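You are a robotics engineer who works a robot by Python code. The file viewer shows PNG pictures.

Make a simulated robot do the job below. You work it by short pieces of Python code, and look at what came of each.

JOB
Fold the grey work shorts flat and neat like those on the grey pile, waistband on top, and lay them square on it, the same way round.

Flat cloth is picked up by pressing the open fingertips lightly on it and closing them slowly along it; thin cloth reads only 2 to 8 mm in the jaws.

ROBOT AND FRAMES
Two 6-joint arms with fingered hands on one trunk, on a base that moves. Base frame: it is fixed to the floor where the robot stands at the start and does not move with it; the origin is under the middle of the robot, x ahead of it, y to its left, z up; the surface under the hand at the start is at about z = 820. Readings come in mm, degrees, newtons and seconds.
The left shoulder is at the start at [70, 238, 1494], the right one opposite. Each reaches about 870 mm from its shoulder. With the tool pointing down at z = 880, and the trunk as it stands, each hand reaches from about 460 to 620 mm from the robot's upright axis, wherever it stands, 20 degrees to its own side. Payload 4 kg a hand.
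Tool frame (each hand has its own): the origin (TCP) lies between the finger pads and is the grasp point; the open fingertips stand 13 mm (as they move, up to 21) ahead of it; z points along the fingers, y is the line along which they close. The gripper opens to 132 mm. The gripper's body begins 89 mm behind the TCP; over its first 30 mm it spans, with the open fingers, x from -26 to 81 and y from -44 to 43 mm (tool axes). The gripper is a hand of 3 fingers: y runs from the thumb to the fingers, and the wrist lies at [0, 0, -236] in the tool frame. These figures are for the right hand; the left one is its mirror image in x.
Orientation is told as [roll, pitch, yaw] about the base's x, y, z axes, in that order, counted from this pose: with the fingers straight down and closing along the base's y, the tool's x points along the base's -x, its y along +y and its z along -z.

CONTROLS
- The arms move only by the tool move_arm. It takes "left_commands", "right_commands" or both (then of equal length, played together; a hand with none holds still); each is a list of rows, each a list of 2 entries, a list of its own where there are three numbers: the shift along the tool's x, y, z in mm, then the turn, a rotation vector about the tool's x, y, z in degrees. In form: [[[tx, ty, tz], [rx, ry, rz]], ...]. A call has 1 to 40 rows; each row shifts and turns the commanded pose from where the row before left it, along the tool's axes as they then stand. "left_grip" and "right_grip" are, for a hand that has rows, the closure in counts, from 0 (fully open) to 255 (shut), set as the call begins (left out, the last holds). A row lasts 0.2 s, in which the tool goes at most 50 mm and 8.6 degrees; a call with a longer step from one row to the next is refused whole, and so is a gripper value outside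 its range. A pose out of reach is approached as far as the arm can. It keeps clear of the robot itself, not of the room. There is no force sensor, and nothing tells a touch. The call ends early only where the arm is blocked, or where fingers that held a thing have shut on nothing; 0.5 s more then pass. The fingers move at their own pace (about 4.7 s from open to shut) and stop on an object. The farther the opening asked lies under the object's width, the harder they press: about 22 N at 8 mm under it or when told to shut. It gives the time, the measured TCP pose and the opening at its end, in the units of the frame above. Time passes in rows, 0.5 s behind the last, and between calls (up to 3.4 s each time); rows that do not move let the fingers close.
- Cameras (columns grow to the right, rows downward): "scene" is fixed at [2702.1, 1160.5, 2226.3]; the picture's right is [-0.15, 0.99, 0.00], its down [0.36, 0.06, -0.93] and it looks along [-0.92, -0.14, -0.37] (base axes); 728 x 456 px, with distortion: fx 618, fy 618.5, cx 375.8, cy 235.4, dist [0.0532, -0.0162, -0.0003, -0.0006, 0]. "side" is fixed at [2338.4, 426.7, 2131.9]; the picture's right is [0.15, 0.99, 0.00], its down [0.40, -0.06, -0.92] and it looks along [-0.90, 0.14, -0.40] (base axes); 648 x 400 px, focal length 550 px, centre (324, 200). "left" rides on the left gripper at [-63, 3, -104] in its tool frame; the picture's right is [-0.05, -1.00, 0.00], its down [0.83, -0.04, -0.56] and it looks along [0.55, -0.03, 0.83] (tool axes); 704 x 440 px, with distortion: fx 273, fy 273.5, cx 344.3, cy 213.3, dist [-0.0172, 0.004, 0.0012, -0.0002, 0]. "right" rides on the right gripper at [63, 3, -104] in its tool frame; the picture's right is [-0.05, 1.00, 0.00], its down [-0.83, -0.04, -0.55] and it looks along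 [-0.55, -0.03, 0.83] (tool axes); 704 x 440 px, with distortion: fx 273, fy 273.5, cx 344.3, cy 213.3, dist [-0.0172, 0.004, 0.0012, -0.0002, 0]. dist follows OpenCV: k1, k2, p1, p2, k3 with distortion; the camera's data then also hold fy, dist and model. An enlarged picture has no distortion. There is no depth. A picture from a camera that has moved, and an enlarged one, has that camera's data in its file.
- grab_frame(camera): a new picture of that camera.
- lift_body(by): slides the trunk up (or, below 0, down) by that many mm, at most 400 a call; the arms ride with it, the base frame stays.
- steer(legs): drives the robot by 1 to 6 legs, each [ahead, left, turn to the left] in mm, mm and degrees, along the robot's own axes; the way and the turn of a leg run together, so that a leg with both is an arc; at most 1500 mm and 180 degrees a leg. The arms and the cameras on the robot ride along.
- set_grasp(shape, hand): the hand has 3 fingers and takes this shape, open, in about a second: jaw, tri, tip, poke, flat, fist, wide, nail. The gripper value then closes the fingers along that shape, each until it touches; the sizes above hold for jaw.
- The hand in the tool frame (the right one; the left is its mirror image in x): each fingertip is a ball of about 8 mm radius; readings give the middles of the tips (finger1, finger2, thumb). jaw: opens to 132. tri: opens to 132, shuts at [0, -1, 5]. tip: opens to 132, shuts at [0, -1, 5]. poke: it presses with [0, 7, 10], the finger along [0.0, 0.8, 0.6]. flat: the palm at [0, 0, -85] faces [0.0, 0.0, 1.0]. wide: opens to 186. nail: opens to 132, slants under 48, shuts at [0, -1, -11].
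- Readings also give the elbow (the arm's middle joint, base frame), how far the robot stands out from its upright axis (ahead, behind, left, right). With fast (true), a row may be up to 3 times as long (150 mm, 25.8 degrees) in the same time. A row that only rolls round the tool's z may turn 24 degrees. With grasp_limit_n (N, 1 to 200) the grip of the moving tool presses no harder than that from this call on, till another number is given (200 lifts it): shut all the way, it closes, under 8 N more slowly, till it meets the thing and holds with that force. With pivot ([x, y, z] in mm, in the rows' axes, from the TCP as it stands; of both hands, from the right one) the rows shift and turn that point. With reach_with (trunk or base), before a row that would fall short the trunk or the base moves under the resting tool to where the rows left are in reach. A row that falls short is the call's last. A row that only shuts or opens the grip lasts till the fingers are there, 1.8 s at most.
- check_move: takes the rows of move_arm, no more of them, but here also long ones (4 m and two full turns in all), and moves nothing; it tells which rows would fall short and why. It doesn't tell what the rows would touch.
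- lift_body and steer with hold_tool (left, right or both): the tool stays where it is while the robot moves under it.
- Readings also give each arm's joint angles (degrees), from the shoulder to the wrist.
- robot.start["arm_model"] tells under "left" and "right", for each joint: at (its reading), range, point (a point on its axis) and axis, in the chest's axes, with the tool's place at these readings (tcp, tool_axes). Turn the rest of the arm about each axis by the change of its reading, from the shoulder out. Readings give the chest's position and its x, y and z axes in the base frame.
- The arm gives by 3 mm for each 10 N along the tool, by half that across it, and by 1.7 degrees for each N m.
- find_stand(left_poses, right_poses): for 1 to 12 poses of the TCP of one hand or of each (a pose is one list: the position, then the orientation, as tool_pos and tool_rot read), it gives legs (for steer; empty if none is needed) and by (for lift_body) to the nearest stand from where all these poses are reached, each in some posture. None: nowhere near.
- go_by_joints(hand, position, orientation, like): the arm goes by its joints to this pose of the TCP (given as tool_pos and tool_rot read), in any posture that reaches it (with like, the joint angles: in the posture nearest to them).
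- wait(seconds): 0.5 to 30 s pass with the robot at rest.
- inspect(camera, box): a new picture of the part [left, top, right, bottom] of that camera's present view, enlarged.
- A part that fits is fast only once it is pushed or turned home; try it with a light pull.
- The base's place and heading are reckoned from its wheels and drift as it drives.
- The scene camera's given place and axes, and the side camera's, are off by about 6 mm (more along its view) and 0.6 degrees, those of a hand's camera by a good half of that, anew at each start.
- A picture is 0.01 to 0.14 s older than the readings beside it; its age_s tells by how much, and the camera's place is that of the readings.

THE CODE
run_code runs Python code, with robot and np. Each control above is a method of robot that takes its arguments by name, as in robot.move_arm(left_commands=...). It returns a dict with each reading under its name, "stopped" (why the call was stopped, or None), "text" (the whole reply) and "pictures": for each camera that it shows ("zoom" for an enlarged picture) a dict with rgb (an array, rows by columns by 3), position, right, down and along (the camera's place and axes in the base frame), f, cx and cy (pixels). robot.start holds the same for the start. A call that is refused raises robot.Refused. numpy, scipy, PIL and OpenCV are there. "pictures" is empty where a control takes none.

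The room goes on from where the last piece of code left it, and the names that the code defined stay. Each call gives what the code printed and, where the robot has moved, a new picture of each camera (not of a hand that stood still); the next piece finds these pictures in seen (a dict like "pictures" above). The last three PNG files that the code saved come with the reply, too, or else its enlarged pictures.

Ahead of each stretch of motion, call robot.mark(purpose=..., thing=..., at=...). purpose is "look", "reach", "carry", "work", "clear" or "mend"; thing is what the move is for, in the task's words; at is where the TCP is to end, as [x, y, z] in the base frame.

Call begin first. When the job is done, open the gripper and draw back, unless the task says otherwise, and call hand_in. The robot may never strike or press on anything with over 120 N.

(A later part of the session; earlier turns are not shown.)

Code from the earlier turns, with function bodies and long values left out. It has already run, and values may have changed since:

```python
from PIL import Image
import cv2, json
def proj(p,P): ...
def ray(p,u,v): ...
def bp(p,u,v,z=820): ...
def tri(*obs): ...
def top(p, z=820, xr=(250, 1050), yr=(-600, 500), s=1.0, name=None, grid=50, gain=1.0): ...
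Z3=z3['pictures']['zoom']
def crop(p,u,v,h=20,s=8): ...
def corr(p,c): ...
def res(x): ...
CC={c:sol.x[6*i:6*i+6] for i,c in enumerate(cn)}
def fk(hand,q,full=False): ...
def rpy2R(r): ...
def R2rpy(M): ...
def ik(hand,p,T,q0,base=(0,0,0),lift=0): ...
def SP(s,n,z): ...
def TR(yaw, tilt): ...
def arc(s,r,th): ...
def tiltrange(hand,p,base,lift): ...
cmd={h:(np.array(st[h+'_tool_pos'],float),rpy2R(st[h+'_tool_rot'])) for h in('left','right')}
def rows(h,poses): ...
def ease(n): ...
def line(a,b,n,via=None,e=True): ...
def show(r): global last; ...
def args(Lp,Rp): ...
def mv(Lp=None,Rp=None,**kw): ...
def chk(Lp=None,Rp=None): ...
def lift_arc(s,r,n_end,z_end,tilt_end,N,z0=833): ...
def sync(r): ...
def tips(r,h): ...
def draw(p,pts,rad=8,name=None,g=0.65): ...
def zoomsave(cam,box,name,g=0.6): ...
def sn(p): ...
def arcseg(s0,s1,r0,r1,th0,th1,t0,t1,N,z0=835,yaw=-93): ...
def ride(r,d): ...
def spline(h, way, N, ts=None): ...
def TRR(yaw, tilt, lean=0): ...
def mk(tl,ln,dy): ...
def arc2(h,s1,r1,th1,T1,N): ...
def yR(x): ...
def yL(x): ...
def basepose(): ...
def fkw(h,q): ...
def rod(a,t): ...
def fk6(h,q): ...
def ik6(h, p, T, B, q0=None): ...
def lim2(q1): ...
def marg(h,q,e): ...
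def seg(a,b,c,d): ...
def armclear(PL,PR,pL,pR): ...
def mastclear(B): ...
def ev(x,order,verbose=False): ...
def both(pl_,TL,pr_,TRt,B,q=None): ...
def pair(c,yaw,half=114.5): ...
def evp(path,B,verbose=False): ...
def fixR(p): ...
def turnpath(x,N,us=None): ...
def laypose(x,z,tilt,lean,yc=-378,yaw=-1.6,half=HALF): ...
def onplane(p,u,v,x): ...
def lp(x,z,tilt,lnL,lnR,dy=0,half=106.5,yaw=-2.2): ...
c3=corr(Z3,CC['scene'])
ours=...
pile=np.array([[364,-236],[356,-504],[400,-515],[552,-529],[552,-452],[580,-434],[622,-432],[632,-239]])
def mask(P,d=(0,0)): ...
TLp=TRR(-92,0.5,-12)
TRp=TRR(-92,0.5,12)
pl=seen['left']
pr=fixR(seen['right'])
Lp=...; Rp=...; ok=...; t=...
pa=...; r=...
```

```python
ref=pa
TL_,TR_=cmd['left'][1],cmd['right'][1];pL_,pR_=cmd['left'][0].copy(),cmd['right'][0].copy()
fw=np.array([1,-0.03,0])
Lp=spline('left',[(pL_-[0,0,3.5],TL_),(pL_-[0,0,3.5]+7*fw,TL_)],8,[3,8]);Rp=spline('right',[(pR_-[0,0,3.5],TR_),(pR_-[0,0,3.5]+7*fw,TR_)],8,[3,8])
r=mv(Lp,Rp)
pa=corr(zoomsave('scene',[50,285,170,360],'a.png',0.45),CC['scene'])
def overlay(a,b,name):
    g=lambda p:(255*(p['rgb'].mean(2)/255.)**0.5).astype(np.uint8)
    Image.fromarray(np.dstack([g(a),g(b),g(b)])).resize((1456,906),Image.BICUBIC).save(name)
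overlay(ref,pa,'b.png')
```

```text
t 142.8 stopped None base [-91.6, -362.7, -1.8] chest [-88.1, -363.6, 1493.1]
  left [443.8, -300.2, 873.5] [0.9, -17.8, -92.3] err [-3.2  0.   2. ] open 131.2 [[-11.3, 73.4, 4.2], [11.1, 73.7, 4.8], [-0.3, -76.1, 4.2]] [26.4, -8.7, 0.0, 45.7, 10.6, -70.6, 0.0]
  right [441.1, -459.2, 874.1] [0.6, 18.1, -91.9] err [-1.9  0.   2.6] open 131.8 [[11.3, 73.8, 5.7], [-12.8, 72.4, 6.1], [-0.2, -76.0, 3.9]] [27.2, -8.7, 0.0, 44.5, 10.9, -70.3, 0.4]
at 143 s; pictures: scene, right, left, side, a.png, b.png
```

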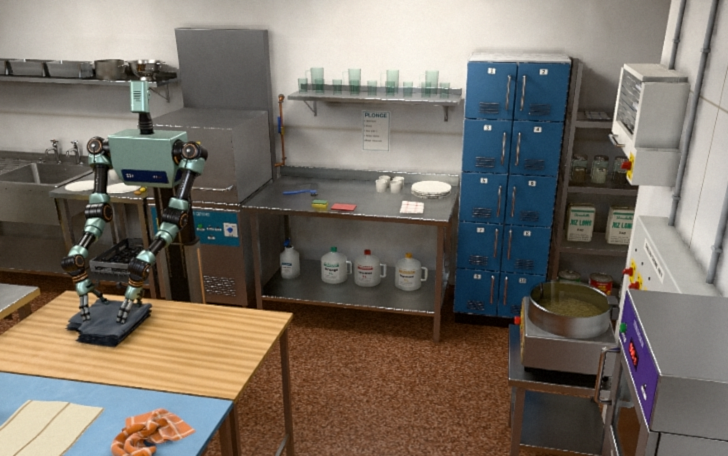

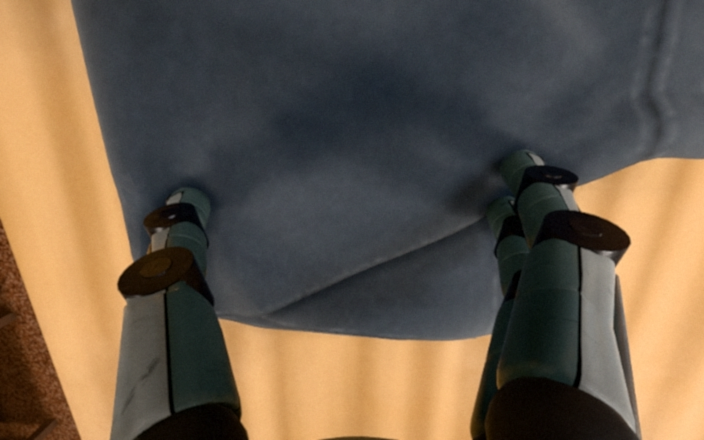

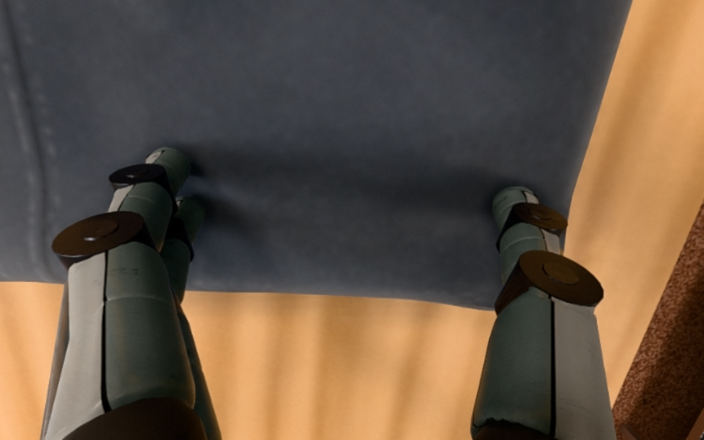

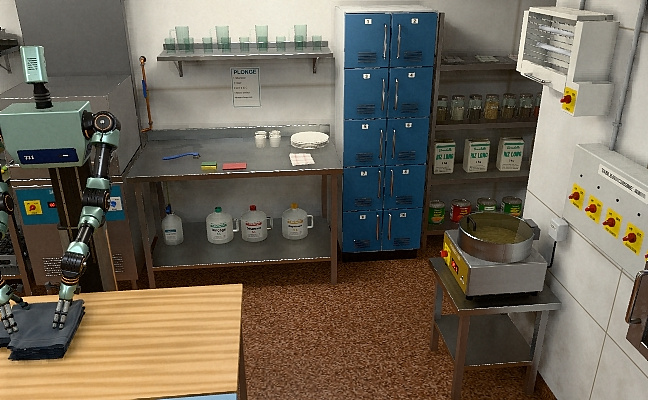

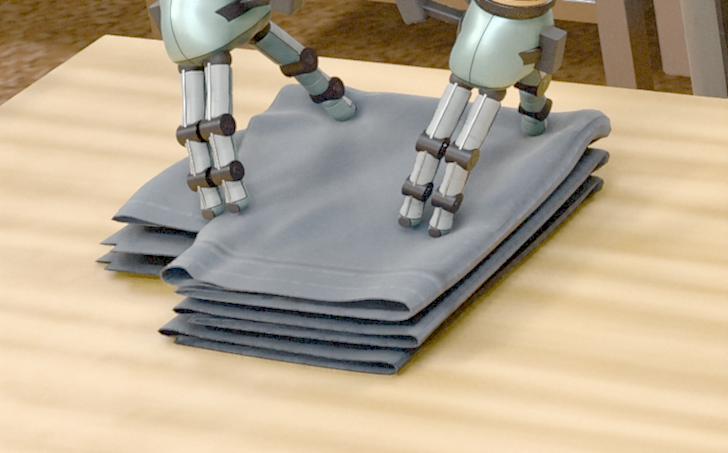

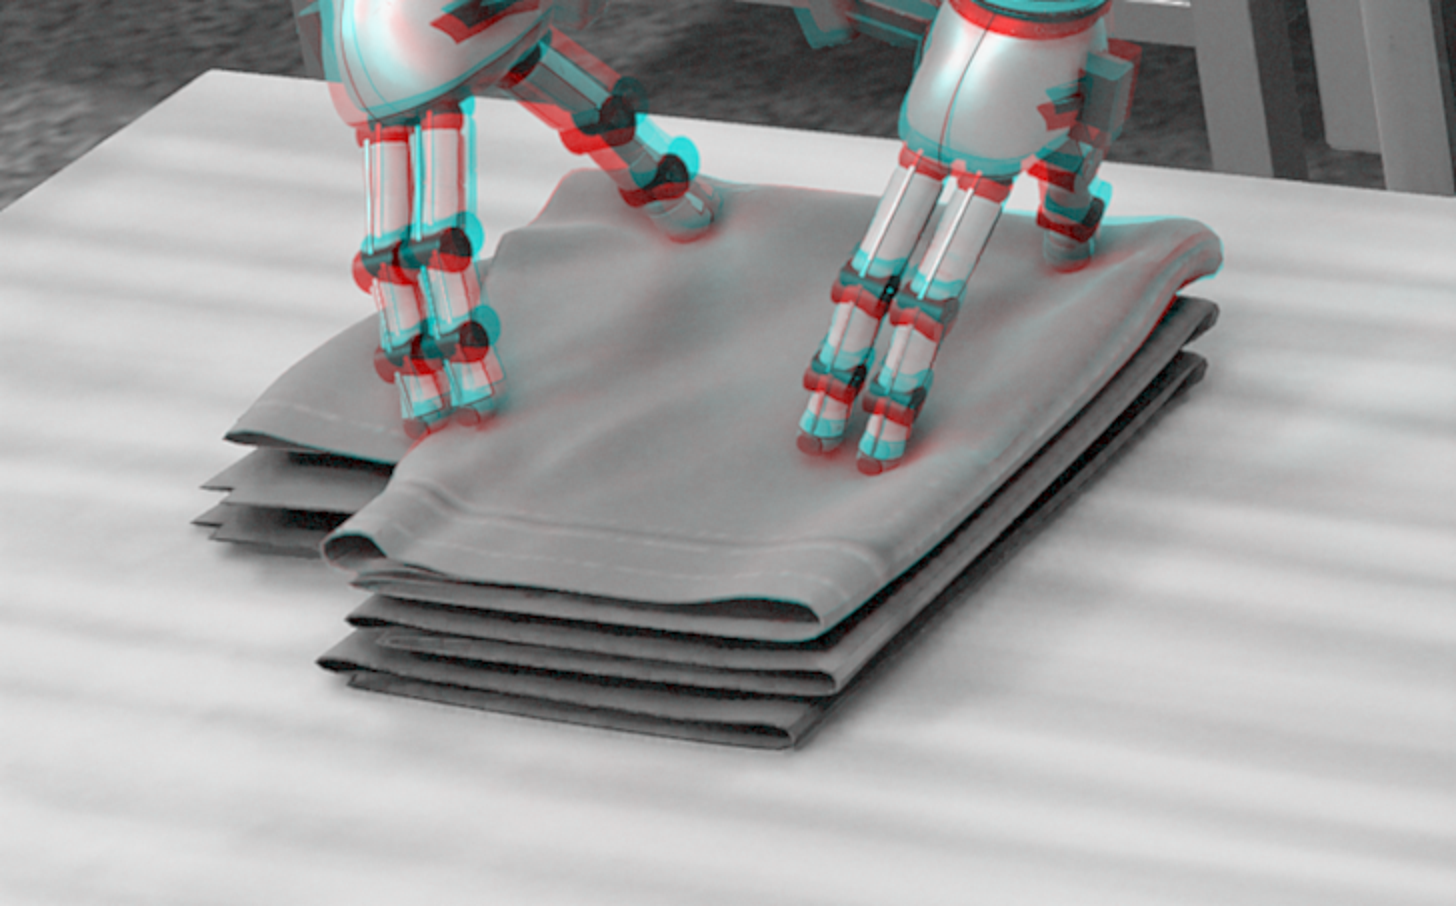

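```python
ref=pa
pL_,pR_=cmd['left'][0].copy(),cmd['right'][0].copy()
Lp=spline('left',[(pL_-[0,0,5],TL_),(pL_-[0,0,5]+7*fw,TL_)],9,[4,9]);Rp=spline('right',[(pR_-[0,0,4],TR_),(pR_-[0,0,4]+7*fw,TR_)],9,[4,9])
r=mv(Lp,Rp)
pa=corr(zoomsave('scene',[50,285,170,360],'a.png',0.45),CC['scene']);overlay(ref,pa,'b.png')
```

```text
t 145.1 stopped None base [-91.6, -362.7, -1.8] chest [-91.3, -363.6, 1493.2]
  left [449.2, -300.6, 872.0] [0.9, -17.8, -92.4] err [-4.8 -0.2  5.5] open 131.6 [[-11.3, 73.4, 4.2], [12.1, 73.0, 5.8], [-0.3, -76.1, 4.2]] [29.1, -8.5, 0.0, 40.8, 11.1, -68.5, -0.3]
  right [445.9, -459.0, 871.4] [0.5, 18.1, -91.9] err [-4.1  0.4  3.9] open 131.8 [[11.3, 73.8, 5.7], [-12.8, 72.4, 6.1], [-0.9, -76.7, 3.6]] [30.1, -8.5, 0.0, 38.9, 11.6, -67.9, 0.1]
at 145 s; pictures: scene, right, left, side, a.png, b.png
```

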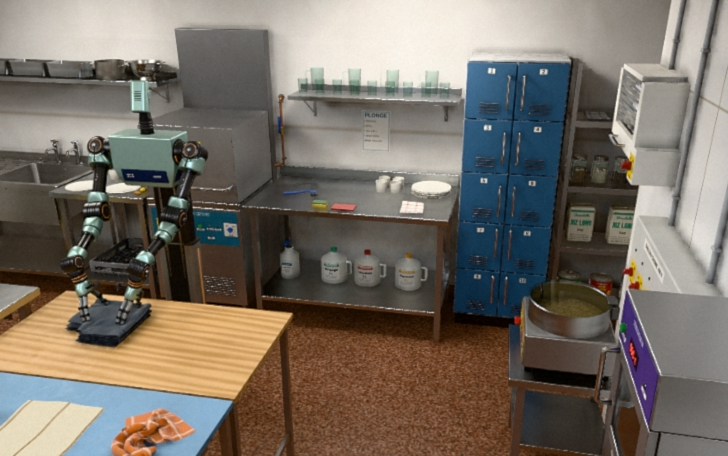

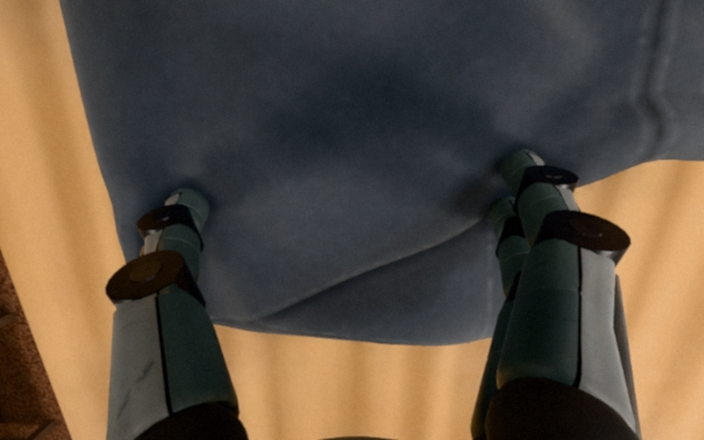

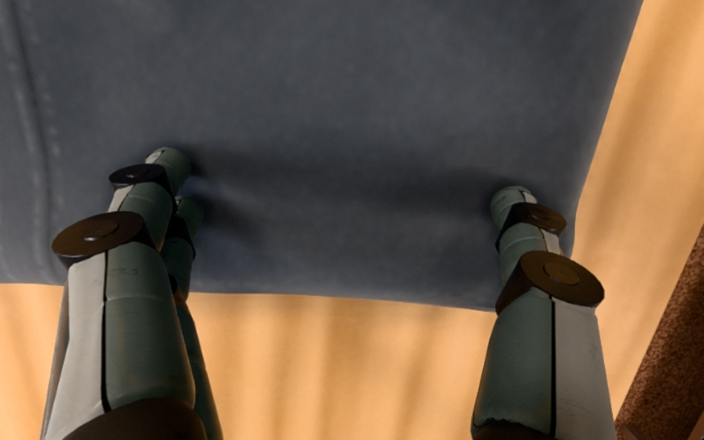

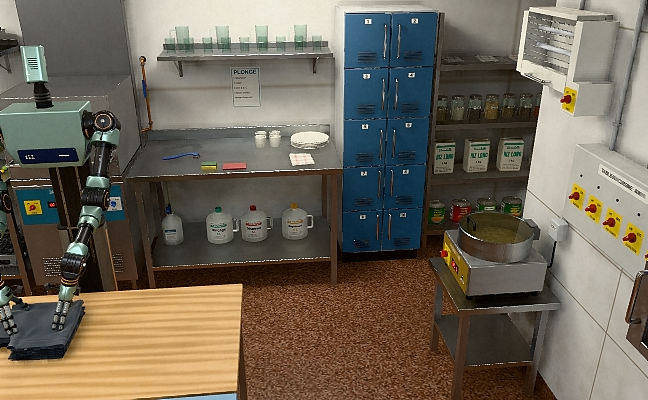

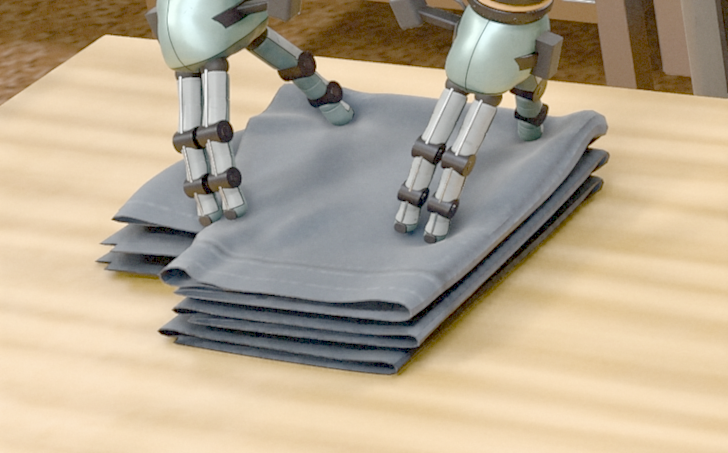

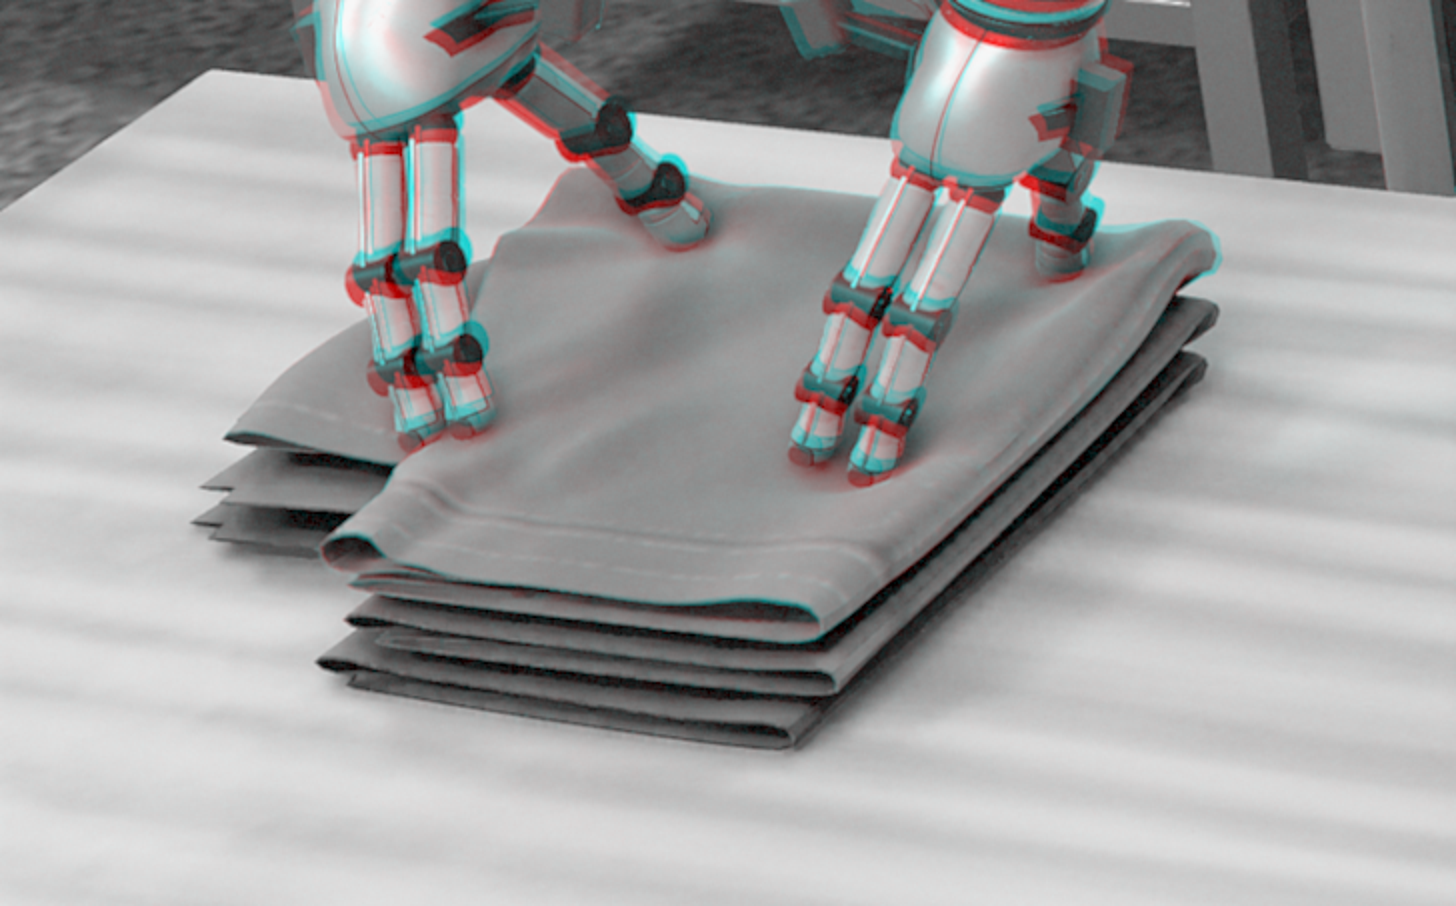

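```python
robot.mark(purpose='clear',thing='folded shorts on the grey pile',at=[425,-485,915])
pL_,pR_=cmd['left'][0].copy(),cmd['right'][0].copy()
Lp=spline('left',[(pL_+[0,0,20],TRR(-92,0.5,-19)),([425,-277,914],TRR(-92,0.5,-17))],8,[4,8]);Rp=spline('right',[(pR_+[0,0,20],TRR(-92,0.5,19)),([421,-485,914],TRR(-92,0.5,17))],8,[4,8])
t=robot.check_move(**args(Lp,Rp))['text'];print(t[:200])
if t.startswith('every'):
    r=mv(Lp,Rp)
    pa=corr(zoomsave('scene',[50,285,170,360],'a.png',0.45),CC['scene']);pb=corr(zoomsave('side',[0,285,120,370],'b.png',0.45),CC['side'])
```

```text
every row is in reach
left fingertips at the last pose, as now bent (base frame): [[496.0, -292.0, 915.0], [497.0, -269.0, 907.0], [348.0, -275.0, 911.0]]
right fingertips at the last pose, as now ben
t 147.8 stopped None base [-91.6, -362.7, -1.8] chest [-86.8, -363.6, 1493.1]
  left [422.4, -277.0, 915.4] [0.8, -16.9, -92.3] err [-2.6  0.   1.4] open 131.2 [[-11.3, 73.4, 4.2], [12.1, 74.3, 5.2], [-0.4, -75.0, 3.8]] [17.4, -8.1, 0.0, 67.5, 9.1, -83.7, 1.1]
  right [419.0, -485.3, 915.7] [0.9, 16.9, -91.8] err [-2.  -0.3  1.7] open 131.2 [[11.3, 73.8, 5.7], [-11.5, 74.4, 5.9], [0.3, -74.7, 3.9]] [17.8, -7.8, 0.0, 67.1, 9.5, -83.4, 1.3]
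at 148 s; pictures: scene, right, left, side, a.png, b.png
```

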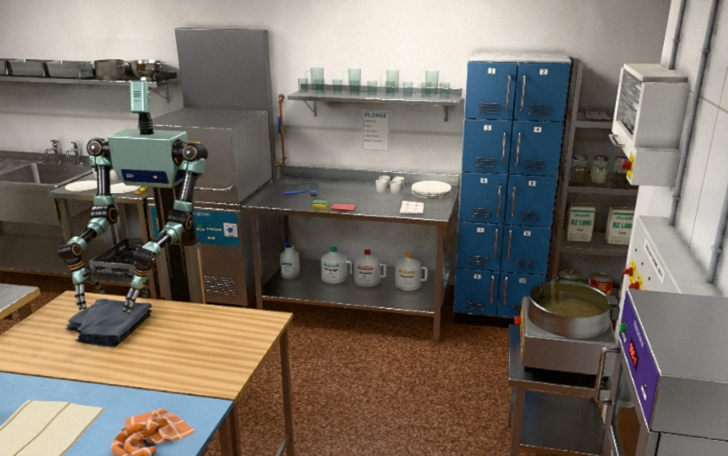

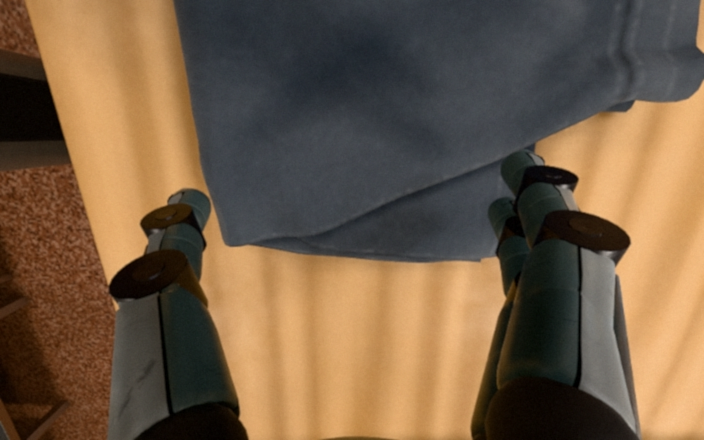

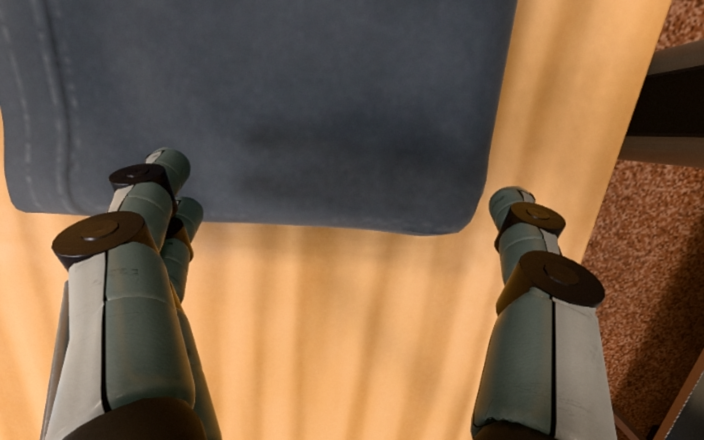

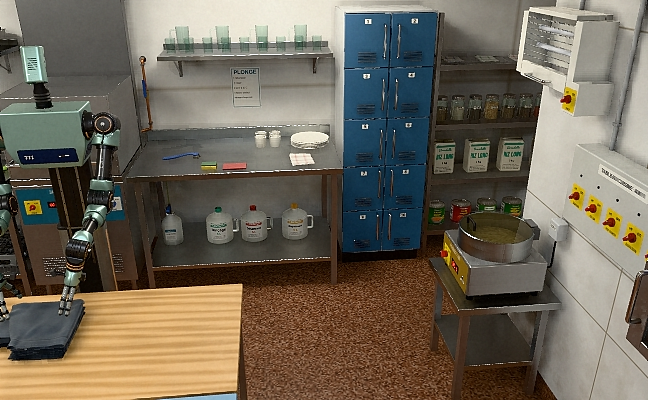

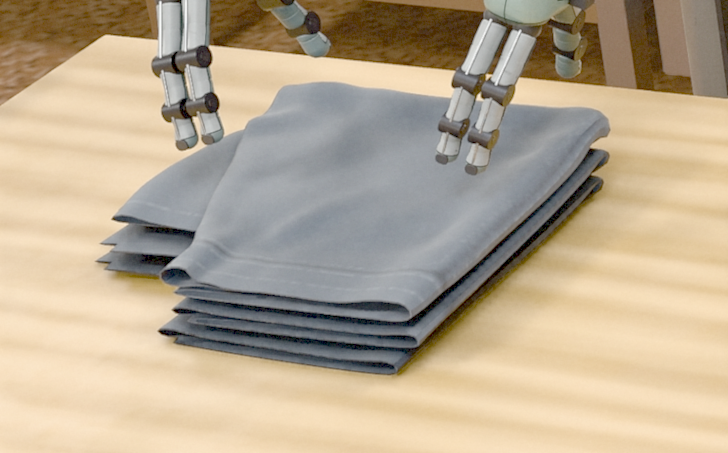

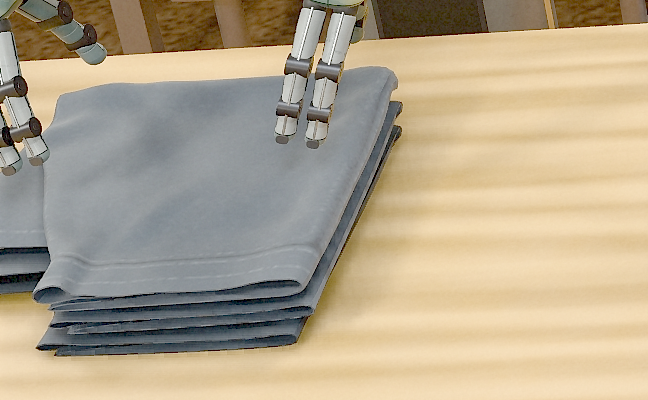

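```python
robot.mark(purpose='clear',thing='folded shorts on the grey pile',at=[370,-600,1020])
Lp=line(cmd['left'],(np.array([385.,-150,1020]),TRR(-92,5,0)),10);Rp=line(cmd['right'],(np.array([370.,-600,1020]),TRR(-92,5,0)),10)
t=robot.check_move(**args(Lp,Rp))['text'];print(t[:200])
if t.startswith('every'):
    r=mv(Lp,Rp)
    pa=corr(zoomsave('scene',[50,285,170,360],'a.png',0.6),CC['scene']);pb=corr(zoomsave('side',[0,285,120,370],'b.png',0.6),CC['side'])
    print('waist left',tri((pa,413,309),(pb,305,286)),'waist right',tri((pa,161,277),(pb,33,294)),'fold left',tri((pa,610,126),(pb,398,79)),'fold right',tri((pa,283,87),(pb,59,96)))
    print('pile',tri((pa,419,338),(pb,314,306)),tri((pa,608,153),(pb,402,101)))
```

```text
every row is in reach
left fingertips at the last pose, as now bent (base frame): [[456.0, -164.0, 1023.0], [456.0, -140.0, 1023.0], [308.0, -147.0, 1011.0]]
right fingertips at the last pose, as now 
t 150.9 stopped None base [-91.6, -362.7, -1.8] chest [-88.1, -363.3, 1493.1]
  left [381.2, -149.8, 1021.6] [5.2, 0.2, -92.0] err [-3.8  0.2  1.6] open 131.2 [[-11.3, 73.4, 4.2], [12.1, 74.3, 5.2], [-0.4, -75.0, 3.8]] [6.3, -2.1, 0.0, 103.8, -2.3, -104.7, -0.7]
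  right [367.0, -600.0, 1022.1] [5.4, -0.1, -91.7] err [-3.   0.   2.1] open 131.2 [[11.3, 73.8, 5.7], [-11.5, 74.4, 5.9], [0.3, -74.7, 3.9]] [6.2, -3.4, 0.0, 103.9, -3.6, -104.6, -1.0]
waist left (array([ 631.5, -241.1,  863. ]), [1.6, 1.6]) waist right (array([ 611.9, -442.4,  860.3]), [1.1, 1.1]) fold left (array([ 355.1, -237.9,  861.6]), [0.5, 0.5]) fold right (array([ 344.4, -512.6,  865. ]), [0.7, 0.7])
pile (array([ 632.6, -238.4,  842.5]), [0.1, 0.1]) (array([ 368.8, -234. ,  847. ]), [0.4, 0.4])
at 151 s; pictures: scene, right, left, side, a.png, b.png
```

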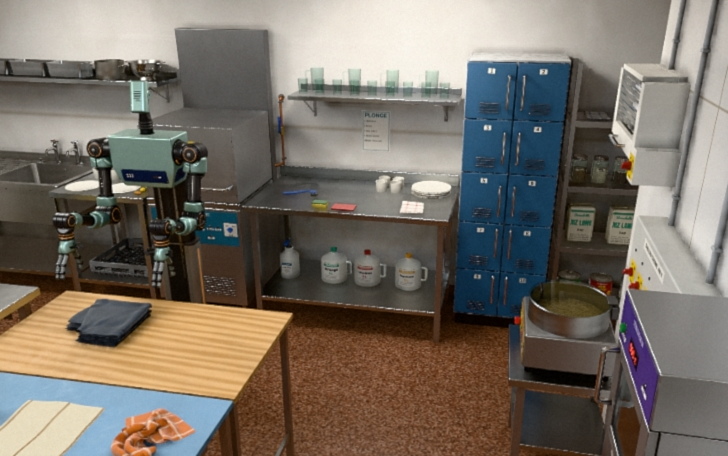

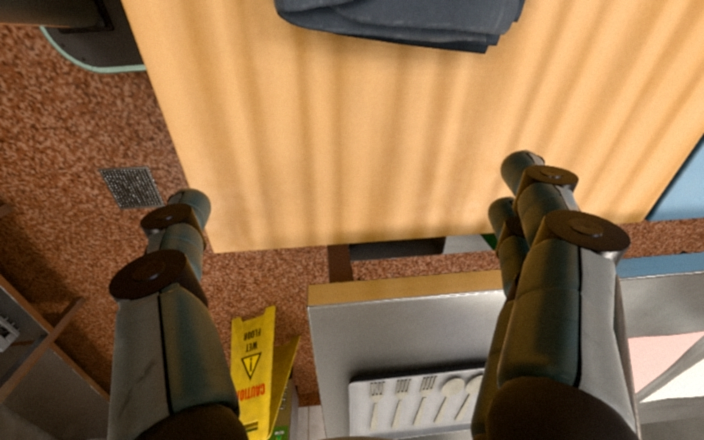

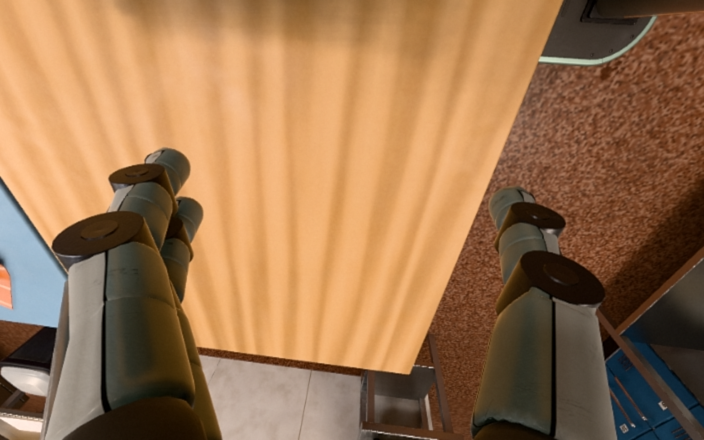

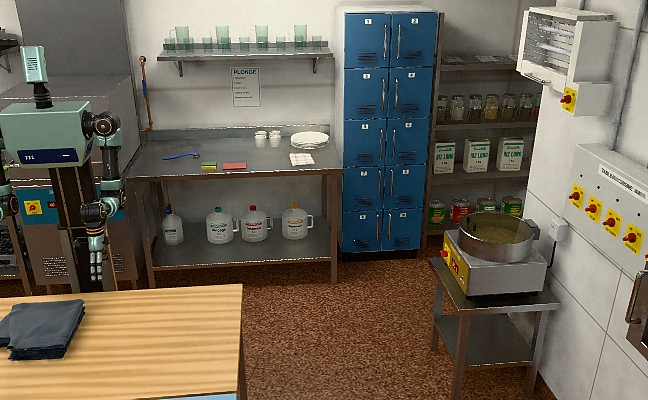

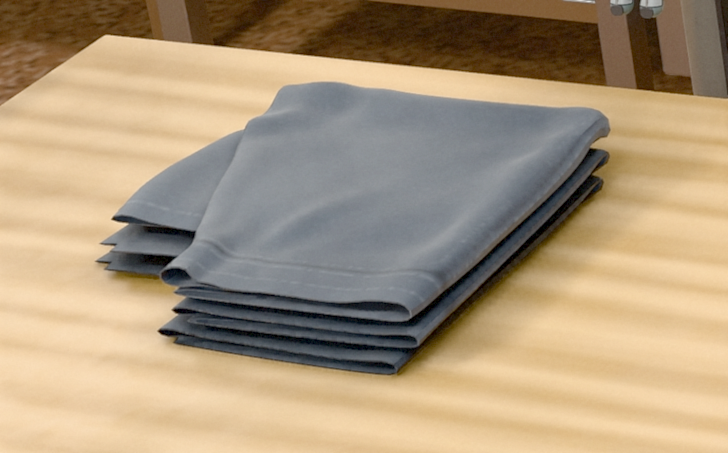

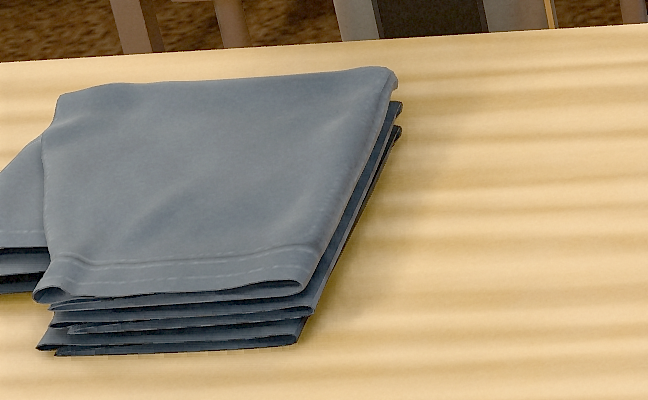

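Request:
hand_in()

```text
Handed in.
```

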